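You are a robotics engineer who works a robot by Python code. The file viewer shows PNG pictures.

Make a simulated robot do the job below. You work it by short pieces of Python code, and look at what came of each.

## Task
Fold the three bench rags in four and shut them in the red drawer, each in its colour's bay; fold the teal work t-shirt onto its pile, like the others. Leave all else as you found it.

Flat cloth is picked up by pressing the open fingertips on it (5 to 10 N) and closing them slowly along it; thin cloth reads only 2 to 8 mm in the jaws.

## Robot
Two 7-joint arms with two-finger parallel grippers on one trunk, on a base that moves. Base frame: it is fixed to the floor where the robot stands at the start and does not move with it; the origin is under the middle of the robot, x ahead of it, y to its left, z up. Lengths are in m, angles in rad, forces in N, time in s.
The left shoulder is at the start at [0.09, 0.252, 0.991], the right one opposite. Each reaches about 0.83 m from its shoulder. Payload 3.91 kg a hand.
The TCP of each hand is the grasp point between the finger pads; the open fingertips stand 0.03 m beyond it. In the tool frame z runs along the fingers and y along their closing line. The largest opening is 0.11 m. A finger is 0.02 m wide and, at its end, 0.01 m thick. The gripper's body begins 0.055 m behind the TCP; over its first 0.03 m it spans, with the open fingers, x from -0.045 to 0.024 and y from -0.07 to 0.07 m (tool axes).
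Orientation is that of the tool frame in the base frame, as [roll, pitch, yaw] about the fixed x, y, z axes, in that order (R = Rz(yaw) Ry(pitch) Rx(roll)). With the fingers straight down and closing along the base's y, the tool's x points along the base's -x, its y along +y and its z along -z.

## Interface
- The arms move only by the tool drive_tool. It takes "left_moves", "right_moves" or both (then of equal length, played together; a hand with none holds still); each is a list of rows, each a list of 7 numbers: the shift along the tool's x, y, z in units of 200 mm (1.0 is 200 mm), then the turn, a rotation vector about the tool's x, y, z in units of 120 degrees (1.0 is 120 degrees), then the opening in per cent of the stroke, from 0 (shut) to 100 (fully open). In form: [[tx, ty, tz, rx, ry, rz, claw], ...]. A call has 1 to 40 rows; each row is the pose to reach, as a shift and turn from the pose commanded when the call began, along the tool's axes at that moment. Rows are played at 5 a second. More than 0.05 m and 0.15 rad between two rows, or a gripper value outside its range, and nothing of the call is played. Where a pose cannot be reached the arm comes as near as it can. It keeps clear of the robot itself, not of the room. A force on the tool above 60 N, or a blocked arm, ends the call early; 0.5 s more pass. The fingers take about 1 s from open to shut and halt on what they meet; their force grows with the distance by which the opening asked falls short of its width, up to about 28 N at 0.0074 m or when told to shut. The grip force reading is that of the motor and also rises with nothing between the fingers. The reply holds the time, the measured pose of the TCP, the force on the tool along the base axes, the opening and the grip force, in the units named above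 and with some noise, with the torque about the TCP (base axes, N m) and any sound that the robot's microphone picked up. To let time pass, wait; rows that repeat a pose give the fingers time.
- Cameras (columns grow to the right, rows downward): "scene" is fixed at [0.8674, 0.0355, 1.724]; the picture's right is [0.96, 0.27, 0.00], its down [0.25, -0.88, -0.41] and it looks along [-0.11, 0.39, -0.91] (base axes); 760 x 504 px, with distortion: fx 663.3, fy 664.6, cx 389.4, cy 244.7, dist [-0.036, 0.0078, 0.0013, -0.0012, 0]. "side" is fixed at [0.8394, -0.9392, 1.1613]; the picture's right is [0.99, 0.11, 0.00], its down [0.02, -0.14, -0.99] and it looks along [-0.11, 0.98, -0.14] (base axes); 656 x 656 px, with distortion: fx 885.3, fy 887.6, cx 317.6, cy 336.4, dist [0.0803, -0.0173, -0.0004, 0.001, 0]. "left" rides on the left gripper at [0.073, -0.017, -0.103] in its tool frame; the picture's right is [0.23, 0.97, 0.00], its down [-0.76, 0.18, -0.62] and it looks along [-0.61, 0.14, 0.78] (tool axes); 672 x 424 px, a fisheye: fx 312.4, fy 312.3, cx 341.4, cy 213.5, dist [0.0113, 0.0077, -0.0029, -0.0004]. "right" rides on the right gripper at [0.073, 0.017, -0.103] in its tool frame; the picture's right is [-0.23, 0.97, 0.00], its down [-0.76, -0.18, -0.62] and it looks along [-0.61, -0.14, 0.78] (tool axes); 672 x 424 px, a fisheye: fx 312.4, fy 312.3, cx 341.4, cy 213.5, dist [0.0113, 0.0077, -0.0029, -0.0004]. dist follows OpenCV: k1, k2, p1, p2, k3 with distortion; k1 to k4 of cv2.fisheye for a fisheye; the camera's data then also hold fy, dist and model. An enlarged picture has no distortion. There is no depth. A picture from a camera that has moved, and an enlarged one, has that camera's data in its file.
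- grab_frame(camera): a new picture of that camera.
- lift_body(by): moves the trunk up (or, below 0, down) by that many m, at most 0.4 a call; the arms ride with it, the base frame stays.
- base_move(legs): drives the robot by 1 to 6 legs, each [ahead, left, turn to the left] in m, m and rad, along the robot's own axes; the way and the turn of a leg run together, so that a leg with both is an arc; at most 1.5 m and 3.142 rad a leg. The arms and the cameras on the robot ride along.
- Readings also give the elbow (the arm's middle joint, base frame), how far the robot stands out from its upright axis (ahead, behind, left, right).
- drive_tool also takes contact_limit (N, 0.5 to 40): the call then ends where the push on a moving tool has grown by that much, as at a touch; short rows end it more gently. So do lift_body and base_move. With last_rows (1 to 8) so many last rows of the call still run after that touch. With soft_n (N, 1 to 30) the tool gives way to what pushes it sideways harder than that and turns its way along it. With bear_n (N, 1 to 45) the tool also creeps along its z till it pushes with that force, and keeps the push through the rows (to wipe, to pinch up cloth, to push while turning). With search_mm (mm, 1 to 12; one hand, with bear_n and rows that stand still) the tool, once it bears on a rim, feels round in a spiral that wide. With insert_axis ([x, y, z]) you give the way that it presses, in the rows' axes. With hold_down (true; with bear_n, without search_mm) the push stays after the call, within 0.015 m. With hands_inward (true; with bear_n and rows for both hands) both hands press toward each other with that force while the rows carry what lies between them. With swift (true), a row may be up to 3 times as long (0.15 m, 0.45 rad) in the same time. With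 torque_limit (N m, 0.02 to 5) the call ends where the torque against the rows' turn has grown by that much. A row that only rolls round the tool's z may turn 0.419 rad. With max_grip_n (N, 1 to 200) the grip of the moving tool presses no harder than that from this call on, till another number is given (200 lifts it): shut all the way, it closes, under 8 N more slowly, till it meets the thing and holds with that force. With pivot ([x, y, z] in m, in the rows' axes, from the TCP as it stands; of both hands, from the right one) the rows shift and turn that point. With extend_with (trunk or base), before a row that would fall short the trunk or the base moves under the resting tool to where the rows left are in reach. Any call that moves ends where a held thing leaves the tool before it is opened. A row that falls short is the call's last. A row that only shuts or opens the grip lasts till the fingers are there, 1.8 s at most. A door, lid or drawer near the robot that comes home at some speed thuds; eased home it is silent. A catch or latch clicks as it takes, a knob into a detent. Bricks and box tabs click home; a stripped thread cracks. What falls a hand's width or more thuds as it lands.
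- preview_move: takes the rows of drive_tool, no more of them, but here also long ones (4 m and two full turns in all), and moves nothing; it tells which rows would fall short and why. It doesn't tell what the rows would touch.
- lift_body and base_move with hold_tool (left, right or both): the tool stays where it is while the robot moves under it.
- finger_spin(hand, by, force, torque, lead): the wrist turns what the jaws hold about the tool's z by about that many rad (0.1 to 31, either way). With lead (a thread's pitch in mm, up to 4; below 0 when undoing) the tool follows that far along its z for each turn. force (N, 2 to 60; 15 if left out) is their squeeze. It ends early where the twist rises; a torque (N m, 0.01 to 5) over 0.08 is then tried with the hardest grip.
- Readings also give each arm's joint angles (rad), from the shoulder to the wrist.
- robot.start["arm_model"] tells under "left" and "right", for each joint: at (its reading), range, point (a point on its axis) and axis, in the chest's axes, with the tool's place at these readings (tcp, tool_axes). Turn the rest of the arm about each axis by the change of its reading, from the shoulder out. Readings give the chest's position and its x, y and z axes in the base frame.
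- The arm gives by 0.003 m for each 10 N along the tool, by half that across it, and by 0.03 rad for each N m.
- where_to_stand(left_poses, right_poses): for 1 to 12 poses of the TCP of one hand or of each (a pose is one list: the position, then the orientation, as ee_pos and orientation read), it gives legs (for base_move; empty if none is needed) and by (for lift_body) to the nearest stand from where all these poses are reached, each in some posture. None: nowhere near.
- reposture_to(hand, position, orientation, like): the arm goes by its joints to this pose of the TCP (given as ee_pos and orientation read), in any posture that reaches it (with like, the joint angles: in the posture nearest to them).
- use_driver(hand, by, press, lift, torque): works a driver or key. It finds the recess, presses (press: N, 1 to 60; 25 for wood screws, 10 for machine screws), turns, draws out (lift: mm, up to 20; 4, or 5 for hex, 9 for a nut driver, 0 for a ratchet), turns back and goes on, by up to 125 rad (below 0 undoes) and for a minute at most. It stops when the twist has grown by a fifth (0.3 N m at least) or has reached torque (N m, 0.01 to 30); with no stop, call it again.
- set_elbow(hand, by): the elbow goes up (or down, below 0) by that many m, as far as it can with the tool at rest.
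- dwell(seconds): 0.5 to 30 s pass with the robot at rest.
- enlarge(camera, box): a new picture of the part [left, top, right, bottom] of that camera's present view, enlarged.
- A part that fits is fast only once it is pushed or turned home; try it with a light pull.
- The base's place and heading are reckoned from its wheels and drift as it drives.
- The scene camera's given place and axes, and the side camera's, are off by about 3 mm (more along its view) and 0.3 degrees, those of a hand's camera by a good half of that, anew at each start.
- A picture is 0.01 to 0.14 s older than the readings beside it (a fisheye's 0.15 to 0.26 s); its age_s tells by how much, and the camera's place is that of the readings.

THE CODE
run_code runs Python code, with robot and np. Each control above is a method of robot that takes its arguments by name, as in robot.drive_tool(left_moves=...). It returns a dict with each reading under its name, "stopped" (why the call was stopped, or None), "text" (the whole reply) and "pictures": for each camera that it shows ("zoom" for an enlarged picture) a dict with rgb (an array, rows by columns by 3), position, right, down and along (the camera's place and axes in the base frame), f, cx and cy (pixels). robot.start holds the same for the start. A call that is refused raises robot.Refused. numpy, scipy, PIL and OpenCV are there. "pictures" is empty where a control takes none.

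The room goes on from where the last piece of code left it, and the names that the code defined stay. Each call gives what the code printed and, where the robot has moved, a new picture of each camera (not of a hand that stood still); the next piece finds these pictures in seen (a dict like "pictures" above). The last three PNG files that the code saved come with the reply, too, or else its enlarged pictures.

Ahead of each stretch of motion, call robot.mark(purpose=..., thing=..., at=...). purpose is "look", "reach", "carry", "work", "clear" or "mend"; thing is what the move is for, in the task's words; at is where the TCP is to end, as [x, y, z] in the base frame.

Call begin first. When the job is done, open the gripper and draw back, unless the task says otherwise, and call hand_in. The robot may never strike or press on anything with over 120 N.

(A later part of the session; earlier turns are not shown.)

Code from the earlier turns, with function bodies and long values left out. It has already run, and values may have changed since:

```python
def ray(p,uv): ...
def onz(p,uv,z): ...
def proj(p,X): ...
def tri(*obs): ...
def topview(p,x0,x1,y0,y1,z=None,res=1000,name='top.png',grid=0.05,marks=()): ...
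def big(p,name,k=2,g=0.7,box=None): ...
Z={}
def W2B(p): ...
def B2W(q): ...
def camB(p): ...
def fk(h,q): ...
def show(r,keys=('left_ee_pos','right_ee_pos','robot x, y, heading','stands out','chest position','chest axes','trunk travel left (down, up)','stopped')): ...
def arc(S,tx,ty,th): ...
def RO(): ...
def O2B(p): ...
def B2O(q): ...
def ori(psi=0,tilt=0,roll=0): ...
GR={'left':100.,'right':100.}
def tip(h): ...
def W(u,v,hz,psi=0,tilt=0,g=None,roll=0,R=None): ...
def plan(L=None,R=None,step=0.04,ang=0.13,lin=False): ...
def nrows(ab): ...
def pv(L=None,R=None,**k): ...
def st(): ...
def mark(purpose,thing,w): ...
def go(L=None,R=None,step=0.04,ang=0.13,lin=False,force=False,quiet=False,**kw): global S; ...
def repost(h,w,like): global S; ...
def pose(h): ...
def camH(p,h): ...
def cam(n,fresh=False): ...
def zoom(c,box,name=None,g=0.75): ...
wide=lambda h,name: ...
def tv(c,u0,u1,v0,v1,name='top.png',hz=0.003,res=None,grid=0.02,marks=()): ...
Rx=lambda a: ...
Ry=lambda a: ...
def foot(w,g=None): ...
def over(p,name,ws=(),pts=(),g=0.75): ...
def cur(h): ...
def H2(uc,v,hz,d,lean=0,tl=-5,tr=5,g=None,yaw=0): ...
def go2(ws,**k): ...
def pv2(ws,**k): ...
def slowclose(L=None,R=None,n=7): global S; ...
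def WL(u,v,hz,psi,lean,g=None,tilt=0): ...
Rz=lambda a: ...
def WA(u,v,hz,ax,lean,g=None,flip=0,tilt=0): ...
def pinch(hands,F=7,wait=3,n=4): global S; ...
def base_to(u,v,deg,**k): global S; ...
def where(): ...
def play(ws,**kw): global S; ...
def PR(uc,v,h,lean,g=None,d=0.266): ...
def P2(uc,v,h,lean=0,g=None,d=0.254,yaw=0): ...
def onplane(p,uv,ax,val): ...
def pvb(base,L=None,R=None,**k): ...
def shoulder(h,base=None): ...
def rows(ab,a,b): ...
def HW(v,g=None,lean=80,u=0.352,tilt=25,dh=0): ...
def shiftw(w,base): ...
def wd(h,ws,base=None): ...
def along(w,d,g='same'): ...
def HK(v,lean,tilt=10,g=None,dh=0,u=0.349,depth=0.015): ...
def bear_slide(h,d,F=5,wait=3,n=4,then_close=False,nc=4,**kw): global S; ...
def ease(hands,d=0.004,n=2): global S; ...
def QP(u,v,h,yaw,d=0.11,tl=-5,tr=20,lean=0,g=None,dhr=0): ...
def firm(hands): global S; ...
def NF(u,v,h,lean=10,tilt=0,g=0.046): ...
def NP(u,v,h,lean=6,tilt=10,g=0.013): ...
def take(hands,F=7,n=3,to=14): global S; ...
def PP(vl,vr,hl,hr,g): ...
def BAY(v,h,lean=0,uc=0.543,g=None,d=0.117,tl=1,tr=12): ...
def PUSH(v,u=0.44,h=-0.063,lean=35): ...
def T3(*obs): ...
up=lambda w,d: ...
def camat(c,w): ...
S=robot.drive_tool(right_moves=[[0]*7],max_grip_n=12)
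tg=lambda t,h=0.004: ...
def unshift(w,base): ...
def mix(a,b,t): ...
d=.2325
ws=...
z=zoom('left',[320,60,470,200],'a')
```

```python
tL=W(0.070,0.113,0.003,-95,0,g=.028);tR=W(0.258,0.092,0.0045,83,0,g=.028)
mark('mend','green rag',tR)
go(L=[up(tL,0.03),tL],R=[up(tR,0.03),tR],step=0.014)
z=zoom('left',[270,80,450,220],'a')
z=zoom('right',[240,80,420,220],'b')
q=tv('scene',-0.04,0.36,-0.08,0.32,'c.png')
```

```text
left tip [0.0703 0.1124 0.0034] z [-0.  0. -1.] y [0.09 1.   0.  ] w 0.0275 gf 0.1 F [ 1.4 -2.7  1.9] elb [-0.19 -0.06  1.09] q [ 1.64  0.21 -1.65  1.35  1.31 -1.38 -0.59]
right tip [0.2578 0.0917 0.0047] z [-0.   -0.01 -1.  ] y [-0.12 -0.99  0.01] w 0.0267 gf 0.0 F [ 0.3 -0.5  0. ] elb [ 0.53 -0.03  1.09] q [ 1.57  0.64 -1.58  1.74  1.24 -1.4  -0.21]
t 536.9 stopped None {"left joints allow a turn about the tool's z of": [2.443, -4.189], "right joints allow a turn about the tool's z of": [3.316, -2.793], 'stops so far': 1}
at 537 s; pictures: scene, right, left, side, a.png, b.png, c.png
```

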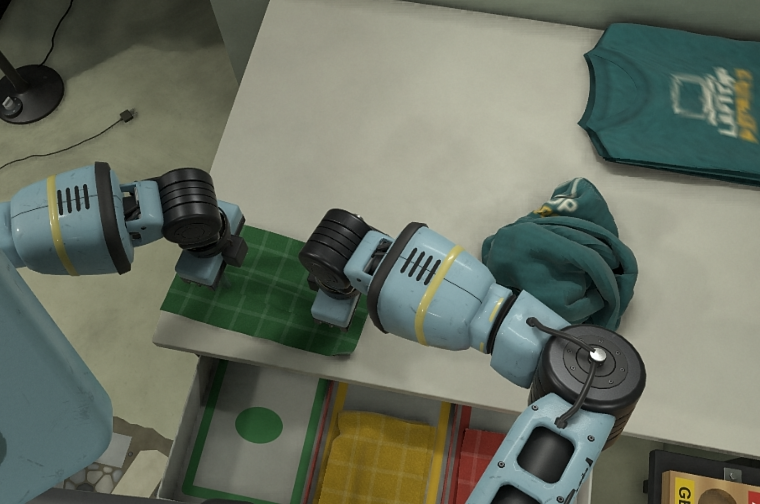

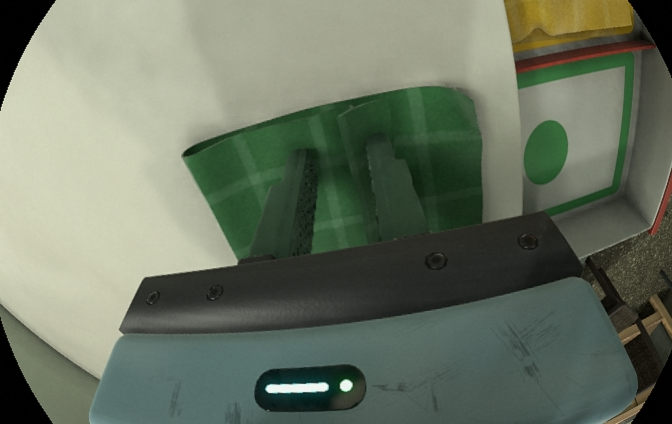

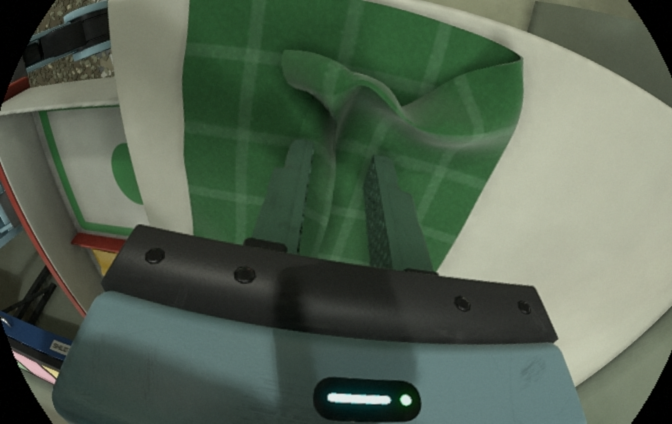

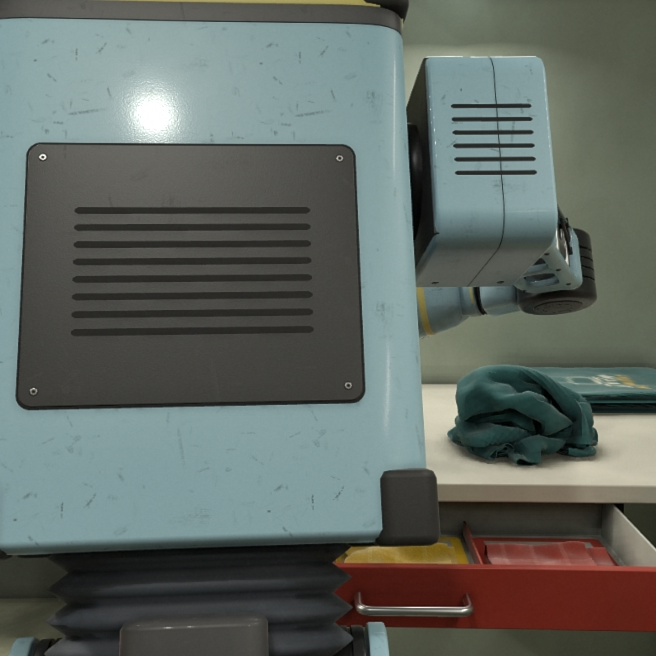

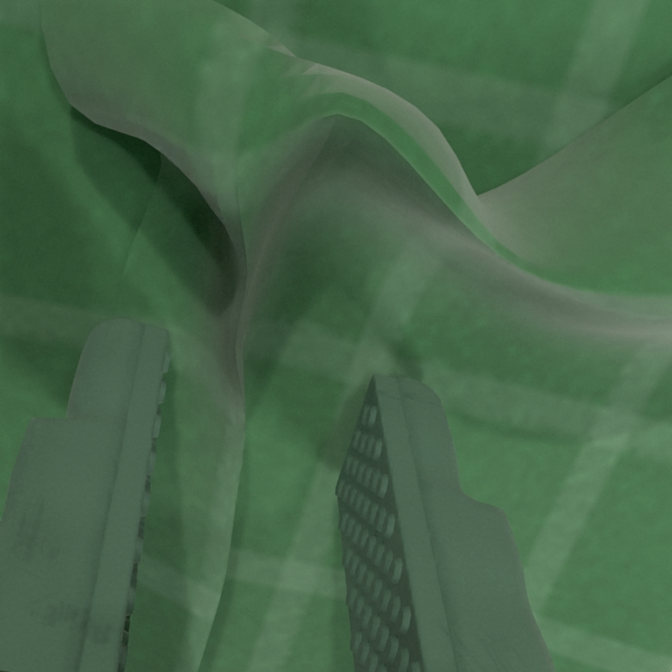

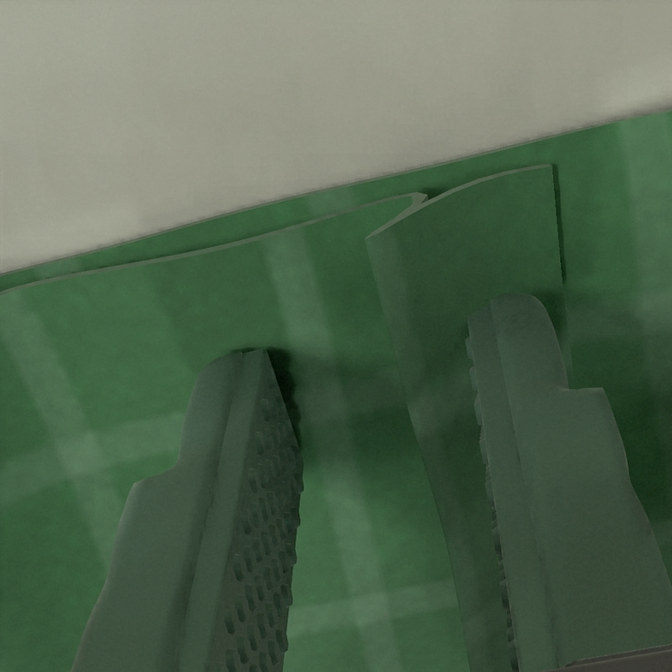

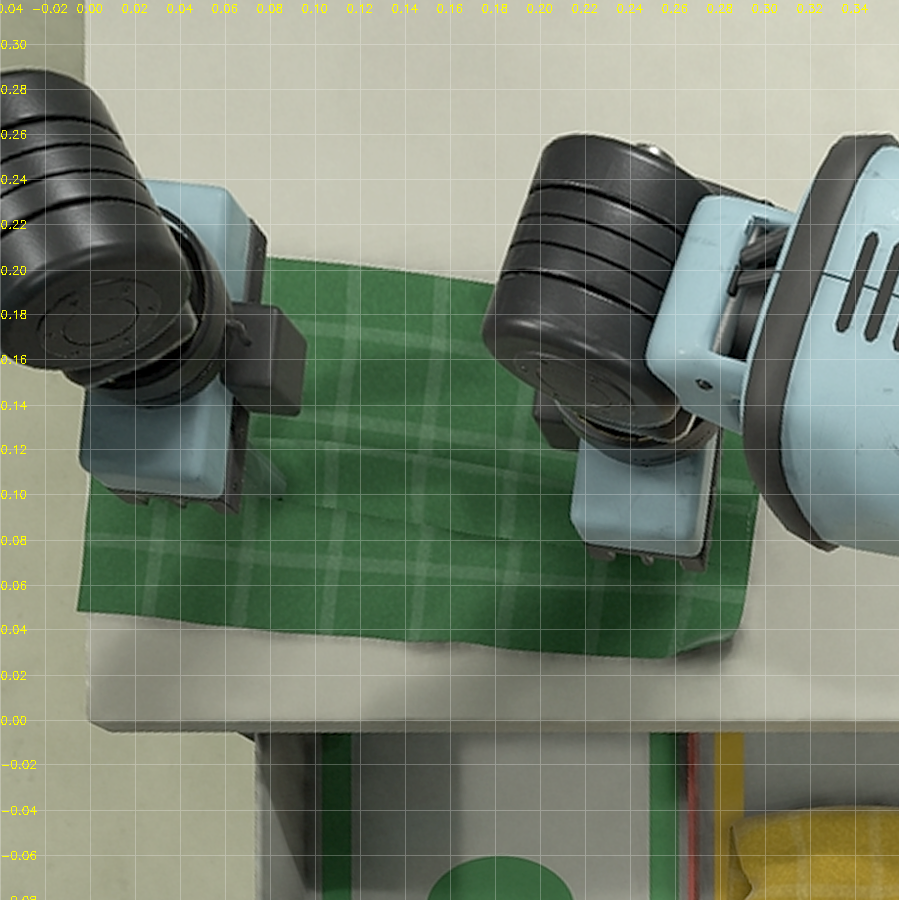

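```python
def spread(hands,dg,F=5,n=5,wait=2,bias=0.5):
    "press and open by dg; the hand shifts by bias*dg along sgn*tool y"
    global S
    kw={}
    for h,sg in hands.items():
        g0=GR[h];D_=dg[h] if isinstance(dg,dict) else dg
        kw[h+'_moves']=[[0]*6+[g0]]*wait+[[0,sg*bias*D_*t/0.2,0,0,0,0,g0+D_*t/0.11*100] for t in np.linspace(0,1,n+1)[1:]]
        GR[h]=kw[h+'_moves'][-1][-1]
    S=robot.drive_tool(**kw,bear_n=F);st()
mark('mend','green rag',W(0.256,0.074,0.0045,83))
spread({'left':-1,'right':1},{'left':0.034,'right':0.036})
z=zoom('left',[190,20,500,260],'a')
z=zoom('right',[180,20,490,260],'b')
q=tv('scene',-0.04,0.36,-0.08,0.32,'c.png')
```

```text
left tip [0.0683 0.0962 0.0014] z [-0. -0. -1.] y [ 0.09  1.   -0.  ] w 0.0615 gf 0.0 F [ 1.7 -1.5  4.4] elb [-0.2  -0.06  1.09] q [ 1.63  0.24 -1.65  1.42  1.3  -1.38 -0.55]
right tip [0.2546 0.0745 0.0037] z [-0.  0. -1.] y [-0.12 -0.99 -0.  ] w 0.0635 gf 0.1 F [0.1 0.6 4.1] elb [ 0.53 -0.04  1.08] q [ 1.56  0.65 -1.59  1.81  1.22 -1.4  -0.15]
t 538.7 stopped None {"left joints allow a turn about the tool's z of": [2.443, -4.189], "right joints allow a turn about the tool's z of": [3.665, -2.793], 'stops so far': 1}
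at 539 s; pictures: scene, right, left, side, a.png, b.png, c.png
```

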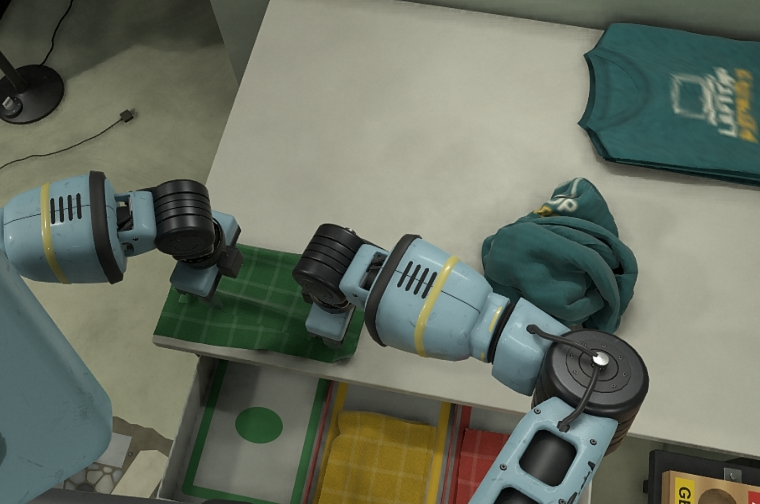

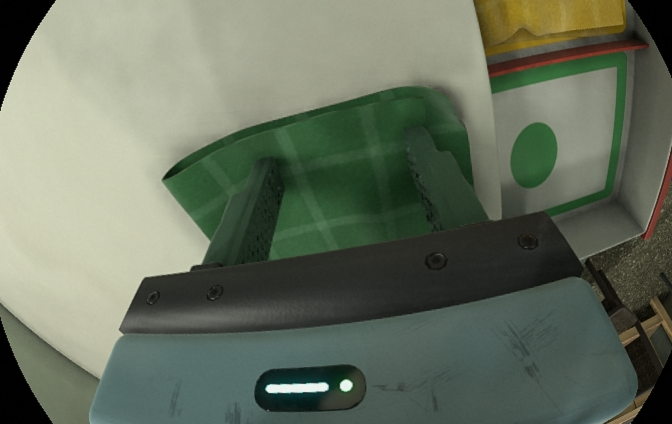

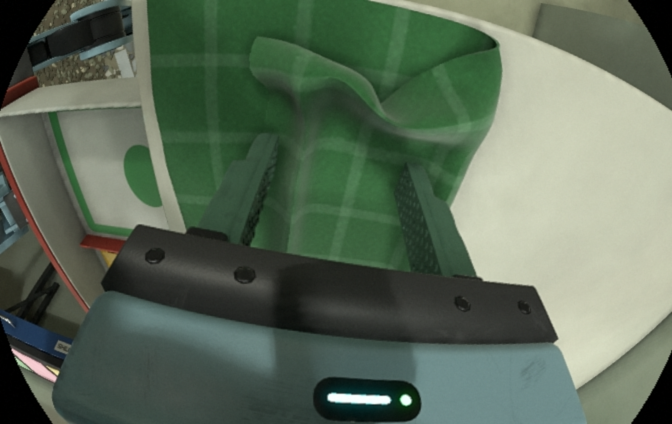

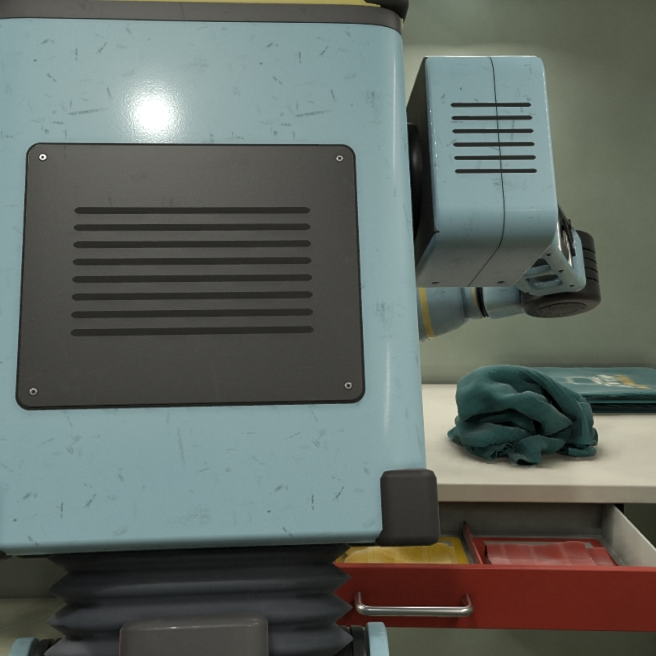

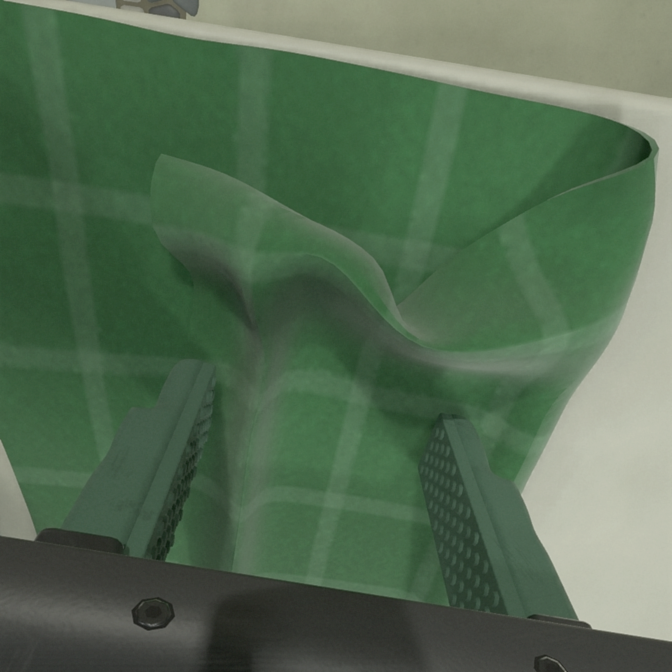

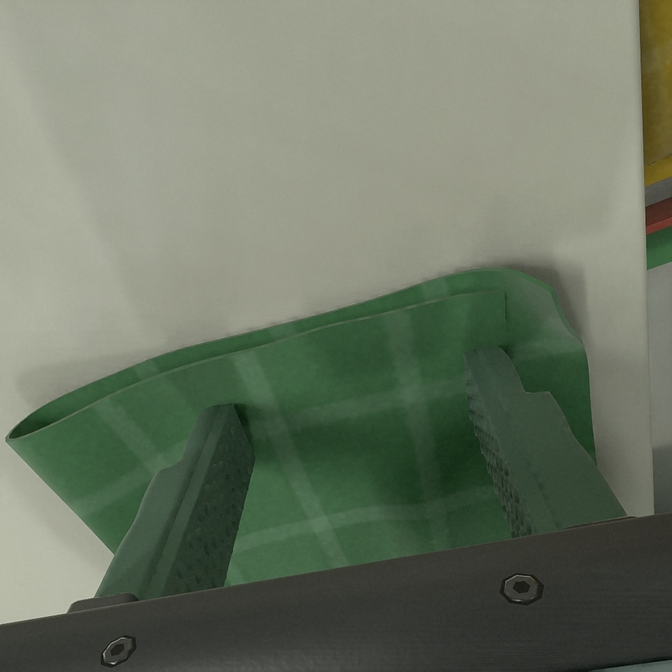

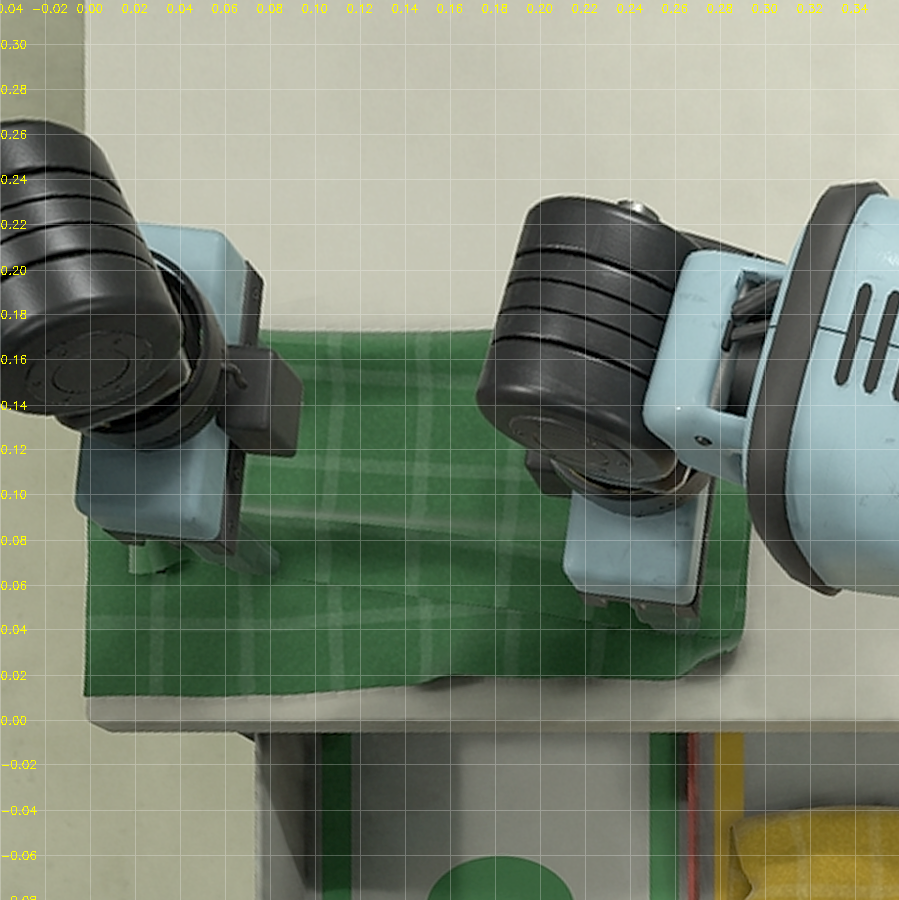

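```python
print(S['text'])
q=tv('left',-0.03,0.17,-0.02,0.18,'b.png',grid=0.01)
q=tv('right',0.12,0.32,-0.02,0.18,'c.png',grid=0.01)
z=zoom('scene',[150,230,380,380],'a')
```

```text
clock: 538.7
left_ee_pos: [0.517, 0.2995, 0.8294]
left_orientation: [-3.138, -0.003, -3.115]
left_wrist_force: [1.9, -1.3, 4.4]
left_torque: [0.25, 0.18, 0.0]
left_width: 0.0615
left_finger_force: 0.0
left_joint angles: [1.634, 0.244, -1.649, 1.421, 1.295, -1.382, -0.548]
left_elbow: [0.2811, 0.1131, 1.0862]
right_ee_pos: [0.713, 0.2964, 0.8317]
right_orientation: [3.142, 0.004, -0.004]
right_wrist_force: [0.0, 0.6, 4.1]
right_torque: [0.07, 0.13, 0.07]
right_width: 0.0635
right_finger_force: 0.1
right_joint angles: [1.56, 0.648, -1.59, 1.812, 1.215, -1.403, -0.152]
right_elbow: [1.0068, 0.2219, 1.0819]
left joints allow a turn about the tool's z of: [2.443, -4.189]
right joints allow a turn about the tool's z of: [3.665, -2.793]
trunk travel left (down, up): [-0.446, 0.068]
robot x, y, heading: [0.6541, -0.1759, 1.787]
stands out: [0.55, 0.28, 0.36, 0.49]
chest position: [0.6497, -0.146, 1.1951]
chest axes: [[-0.2019, 0.9104, -0.3611], [-0.9763, -0.2165, -0.0001], [-0.0782, 0.3525, 0.9325]]
stops so far: 1
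at 539 s; pictures: b.png, c.png, a.png
```

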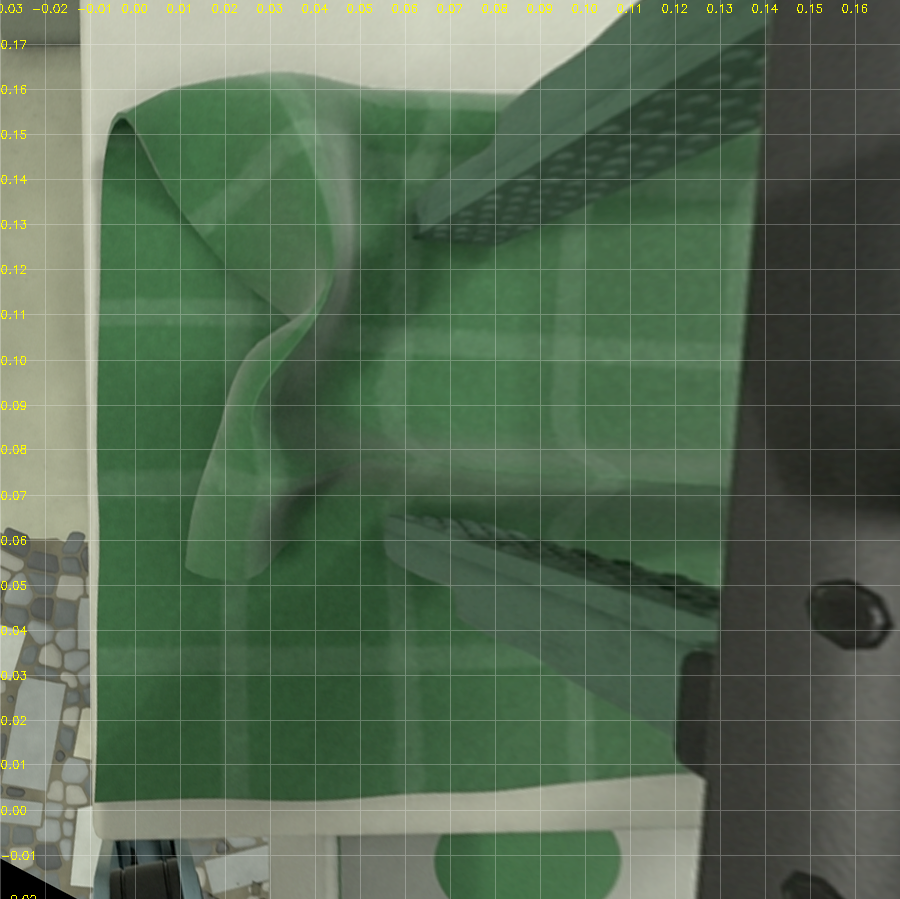

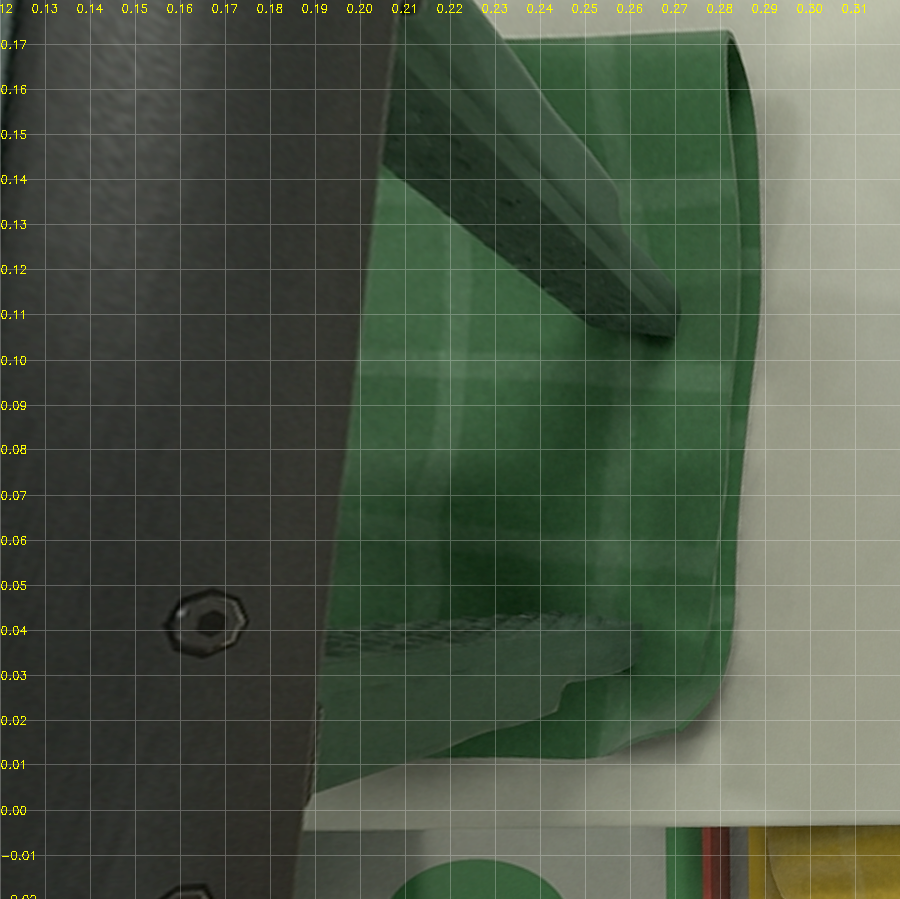

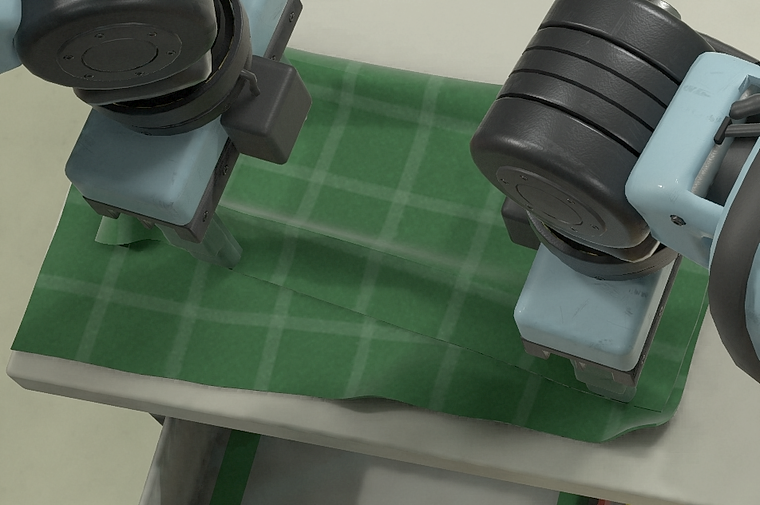

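```python
tL=W(0.0665,0.0795,0.003,-95,0,g=.028)
mark('mend','green rag',tL)
go(L=[W(0.068,0.094,0.009,-95,0,g=.057),W(0.0668,0.081,0.011,-95,0,g=.031),tL],step=0.015,quiet=True)
take(['left'],F=6,n=2)
print(firm(['left']))
go(L=[W(0.0665,0.07,0.018,-93,0)],step=0.012)
q=tv('left',-0.03,0.17,-0.02,0.18,'b.png',grid=0.01)
z=zoom('scene',[150,230,380,380],'a')
q=tv('scene',-0.04,0.36,-0.08,0.32,'c.png')
```

```text
pressed [('left', 0.0014, 6.2, 0.0142)] 541.1
left tip [0.0666 0.079  0.0029] z [ 0.  0. -1.] y [0.08 1.   0.  ] w 0.0023 gf 28.2 F [ 1.4 -2.2  1.7] elb [-0.21 -0.06  1.08] q [ 1.63  0.28 -1.65  1.51  1.27 -1.39 -0.49]
right tip [0.2546 0.0743 0.0038] z [-0.  0. -1.] y [-0.12 -0.99 -0.  ] w 0.0635 gf 0.1 F [-0.1  0.   3.6] elb [ 0.53 -0.04  1.08] q [ 1.56  0.65 -1.59  1.81  1.22 -1.4  -0.15]
t 542.1 stopped None {"left joints allow a turn about the tool's z of": [2.443, -4.189], 'stops so far': 1}
True
left tip [0.0666 0.07   0.0177] z [ 0.    0.01 -1.  ] y [0.05 1.   0.01] w 0.0023 gf 27.8 F [ 1.5 -2.6  1.4] elb [-0.22 -0.06  1.09] q [ 1.64  0.3  -1.64  1.58  1.28 -1.42 -0.42]
right tip [0.2546 0.0743 0.0037] z [-0.  0. -1.] y [-0.12 -0.99 -0.  ] w 0.0635 gf 0.0 F [-0.2 -0.1  4.1] elb [ 0.53 -0.04  1.08] q [ 1.56  0.65 -1.59  1.81  1.22 -1.4  -0.15]
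t 542.9 stopped None {"left joints allow a turn about the tool's z of": [2.618, -3.84], 'stops so far': 1}
at 543 s; pictures: scene, left, side, b.png, a.png, c.png
```

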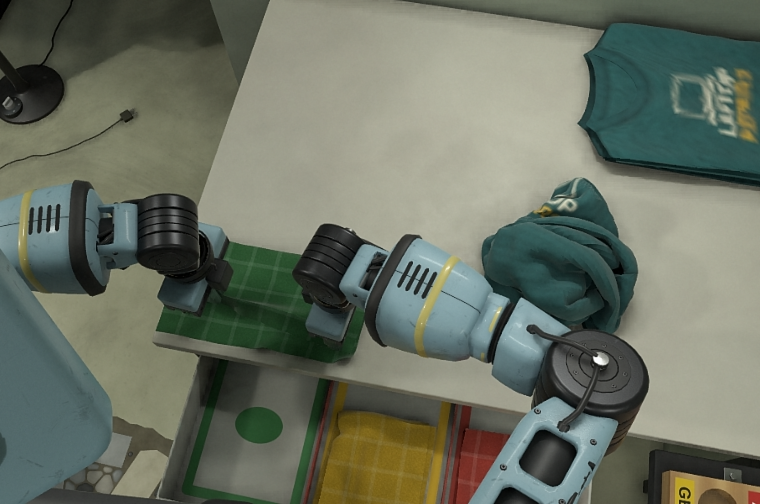

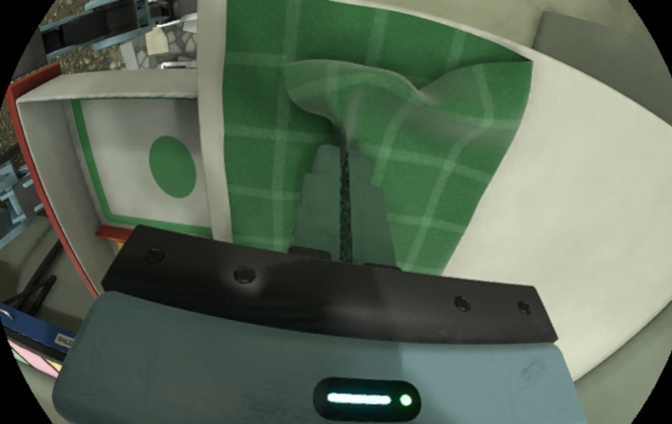

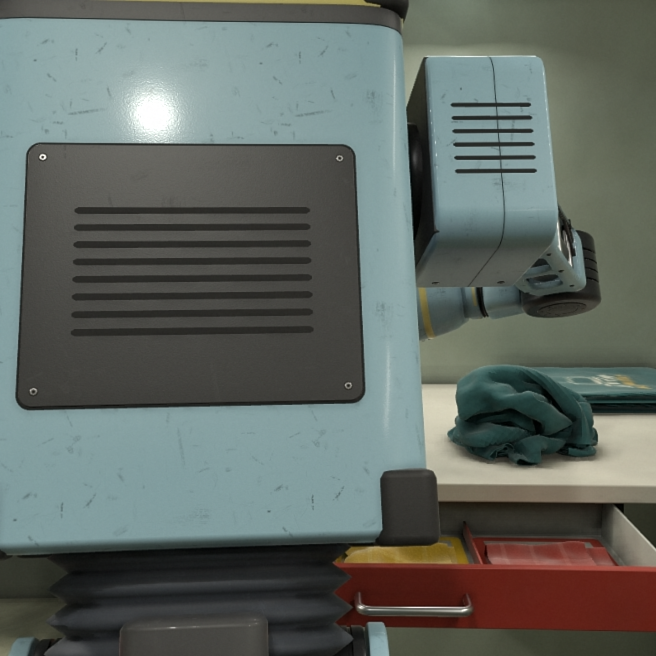

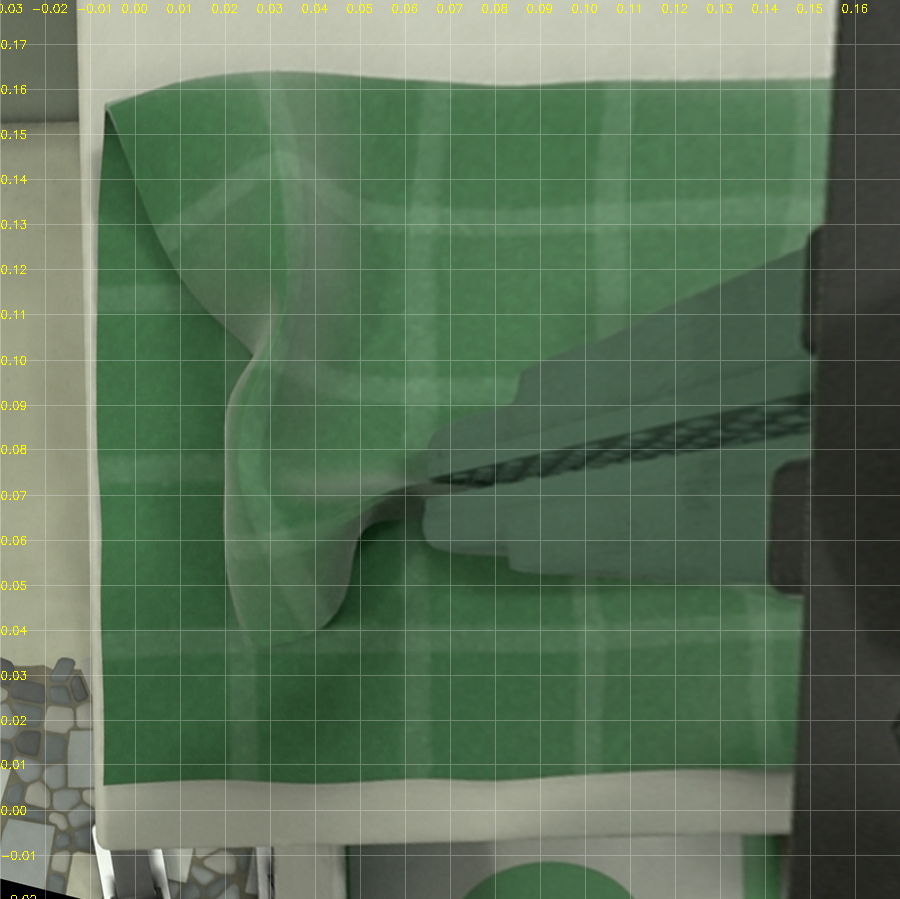

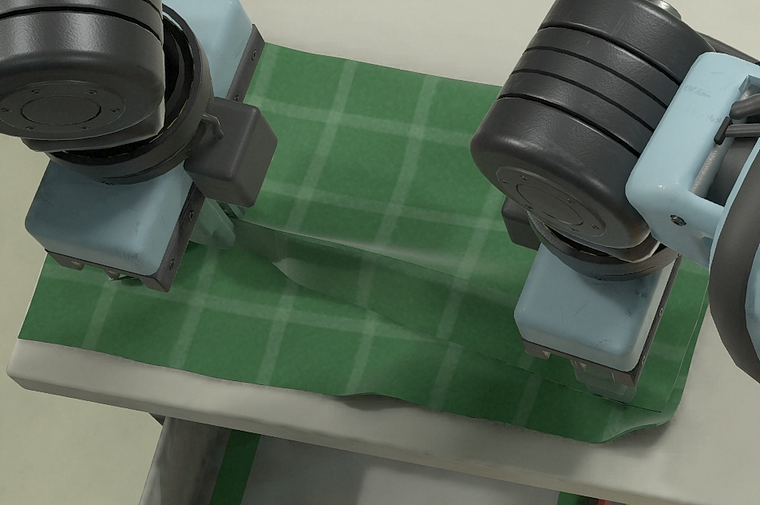

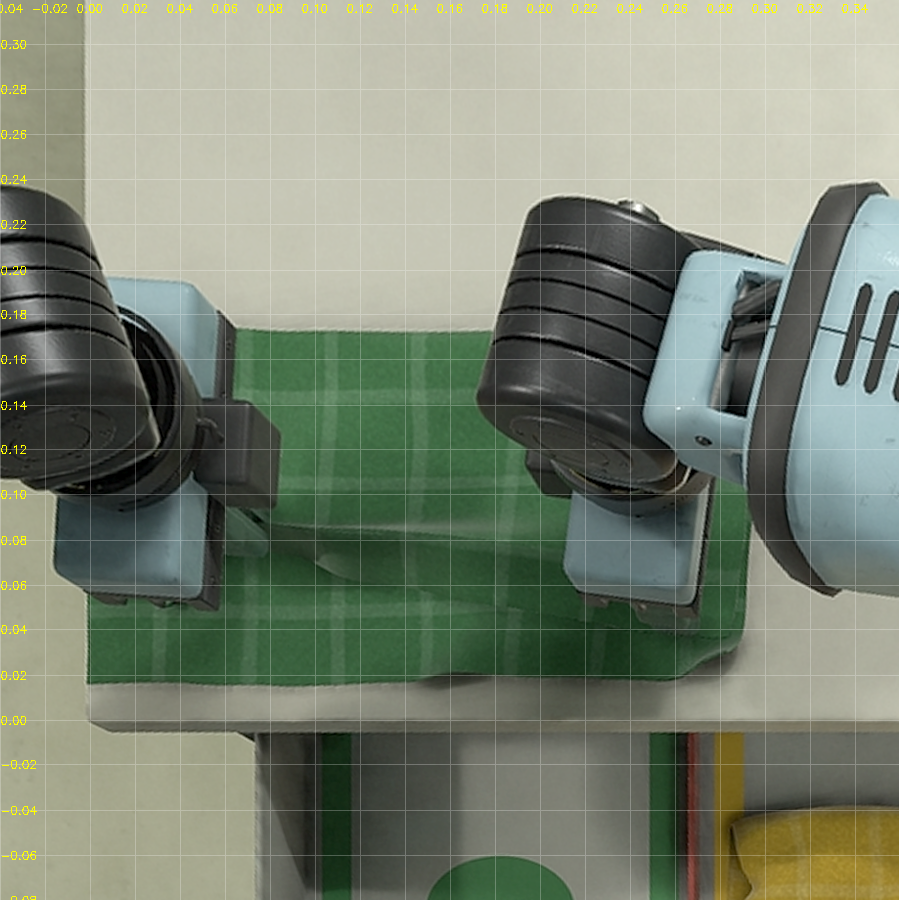

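```python
Ls=[W(0.067,0.056,0.035,-92,0),W(0.069,0.03,0.03,-91,0),W(0.070,0.0215,0.014,-90,0),W(0.070,0.0215,0.003,-90,0)]
mark('mend','green rag',Ls[-1])
go(L=Ls,step=0.015)
q=tv('left',-0.03,0.17,-0.03,0.17,'b.png',grid=0.01)
z=zoom('scene',[150,230,380,380],'a')
```

```text
left tip [0.0707 0.0202 0.0039] z [ 0. -0. -1.] y [ 0.  1. -0.] w 0.0023 gf 28.2 F [ 3.2 -0.2  1.2] elb [-0.23 -0.07  1.07] q [ 1.59  0.34 -1.66  1.74  1.21 -1.43 -0.24]
right tip [0.2543 0.0737 0.0039] z [-0.01  0.   -1.  ] y [-0.12 -0.99  0.  ] w 0.0635 gf 0.1 F [-0.8 -0.7  6.1] elb [ 0.53 -0.04  1.08] q [ 1.56  0.65 -1.59  1.81  1.22 -1.4  -0.15]
t 544.6 stopped None {"left joints allow a turn about the tool's z of": [2.793, -3.665], 'stops so far': 1}
at 545 s; pictures: scene, left, side, b.png, a.png
```

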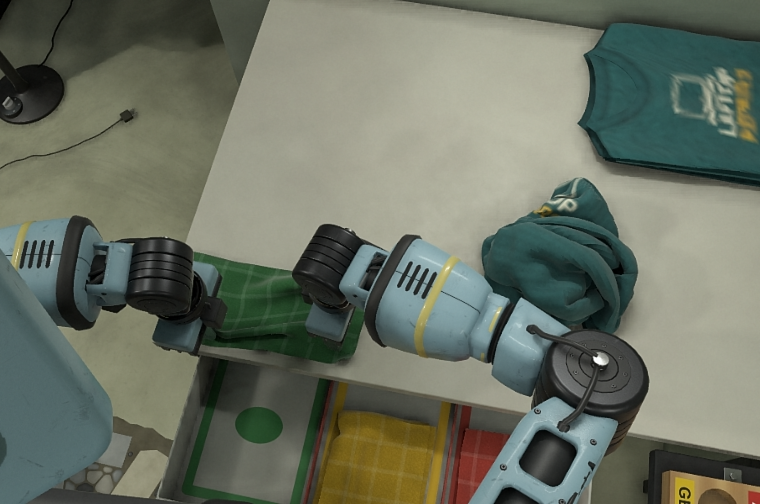

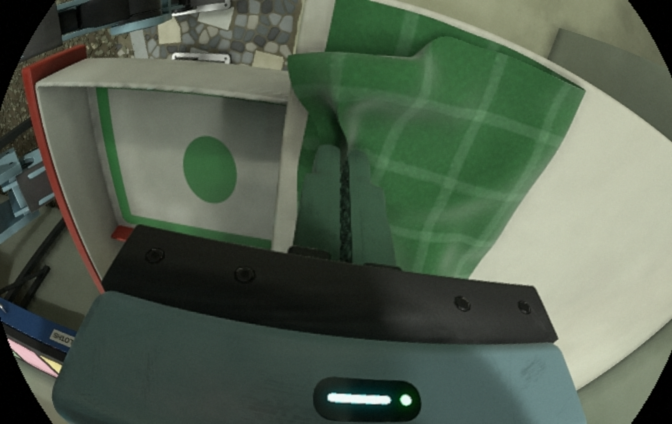

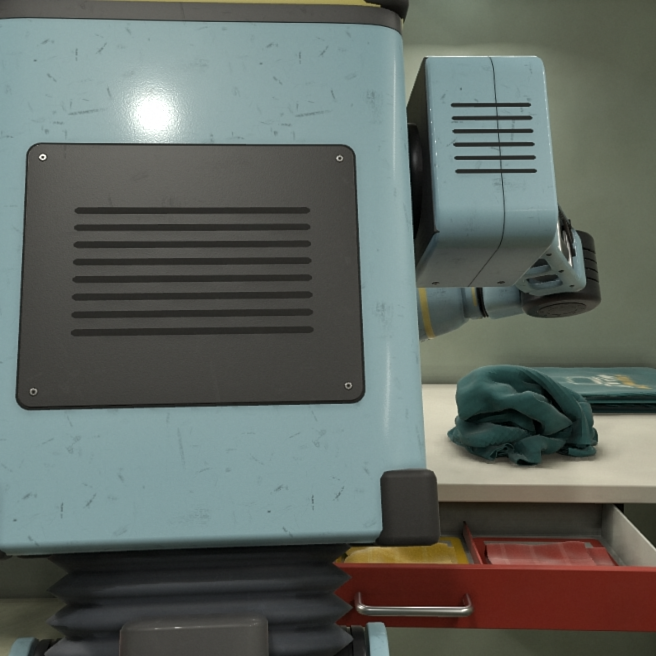

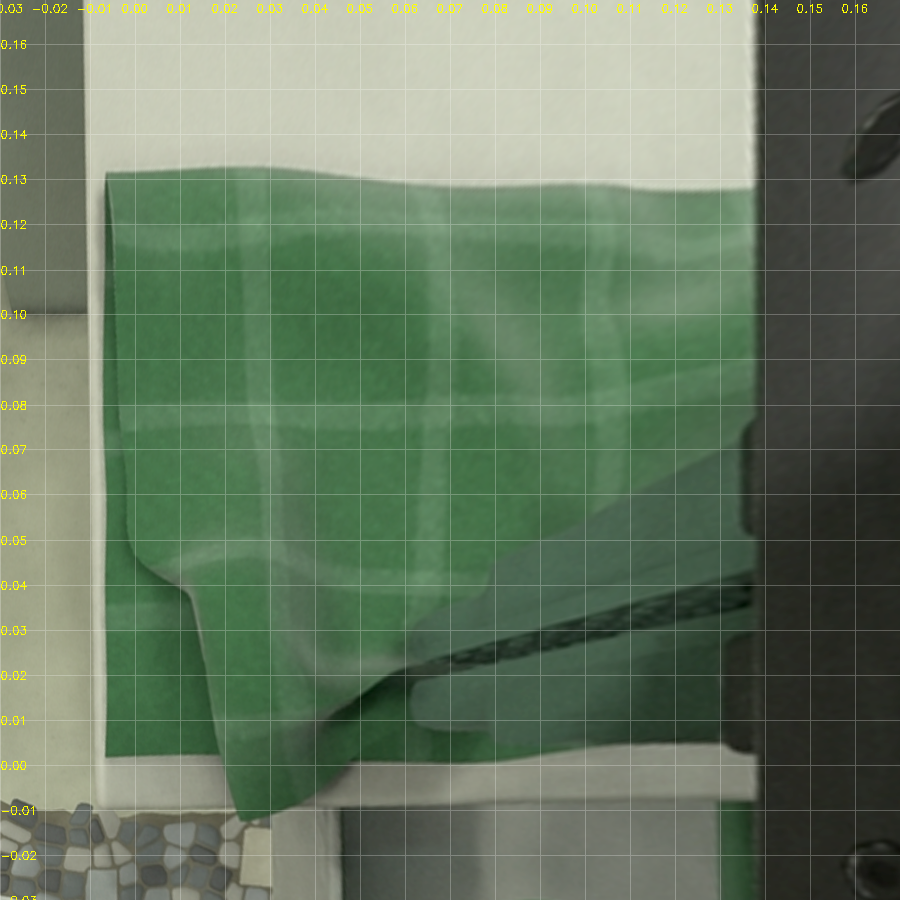

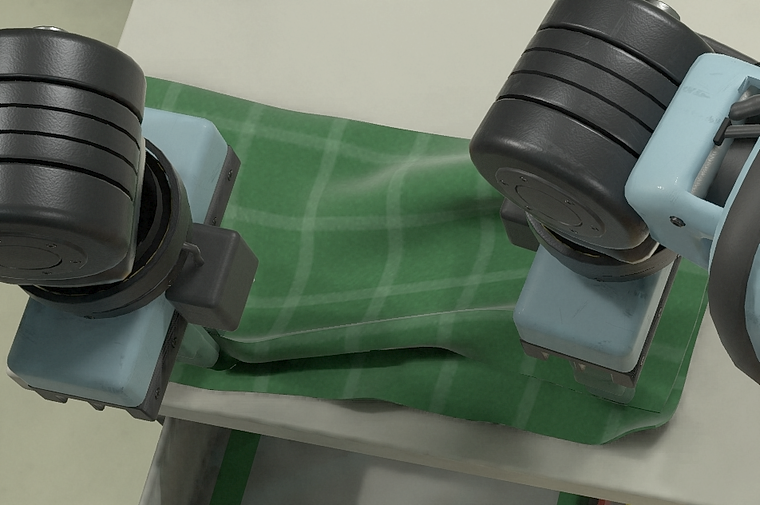

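```python
g1=0.043
rws=[[0]*7]*2+[[0,(g-0.002)/2/0.2,0,0,0,0,g/0.11*100] for g in (0.013,0.02,0.028,0.036,g1)]
S=robot.drive_tool(left_moves=rws,bear_n=6);GR['left']=rws[-1][-1];st()
q=tv('left',-0.03,0.17,-0.03,0.17,'b.png',grid=0.01)
z=zoom('scene',[150,230,380,380],'a')
```

```text
left tip [0.0702 0.0412 0.0014] z [ 0.   -0.01 -1.  ] y [ 0.    1.   -0.01] w 0.0429 gf 0.5 F [ 1.3 -3.1  5.2] elb [-0.22 -0.07  1.08] q [ 1.59  0.32 -1.64  1.66  1.23 -1.42 -0.3 ]
right tip [0.2546 0.0738 0.004 ] z [-0.01  0.   -1.  ] y [-0.12 -0.99  0.  ] w 0.0635 gf 0.0 F [-0.6 -0.1  3.9] elb [ 0.53 -0.04  1.08] q [ 1.56  0.65 -1.59  1.81  1.22 -1.4  -0.15]
t 546.6 stopped None {"left joints allow a turn about the tool's z of": [2.793, -3.84], 'stops so far': 1}
at 547 s; pictures: scene, left, side, b.png, a.png
```

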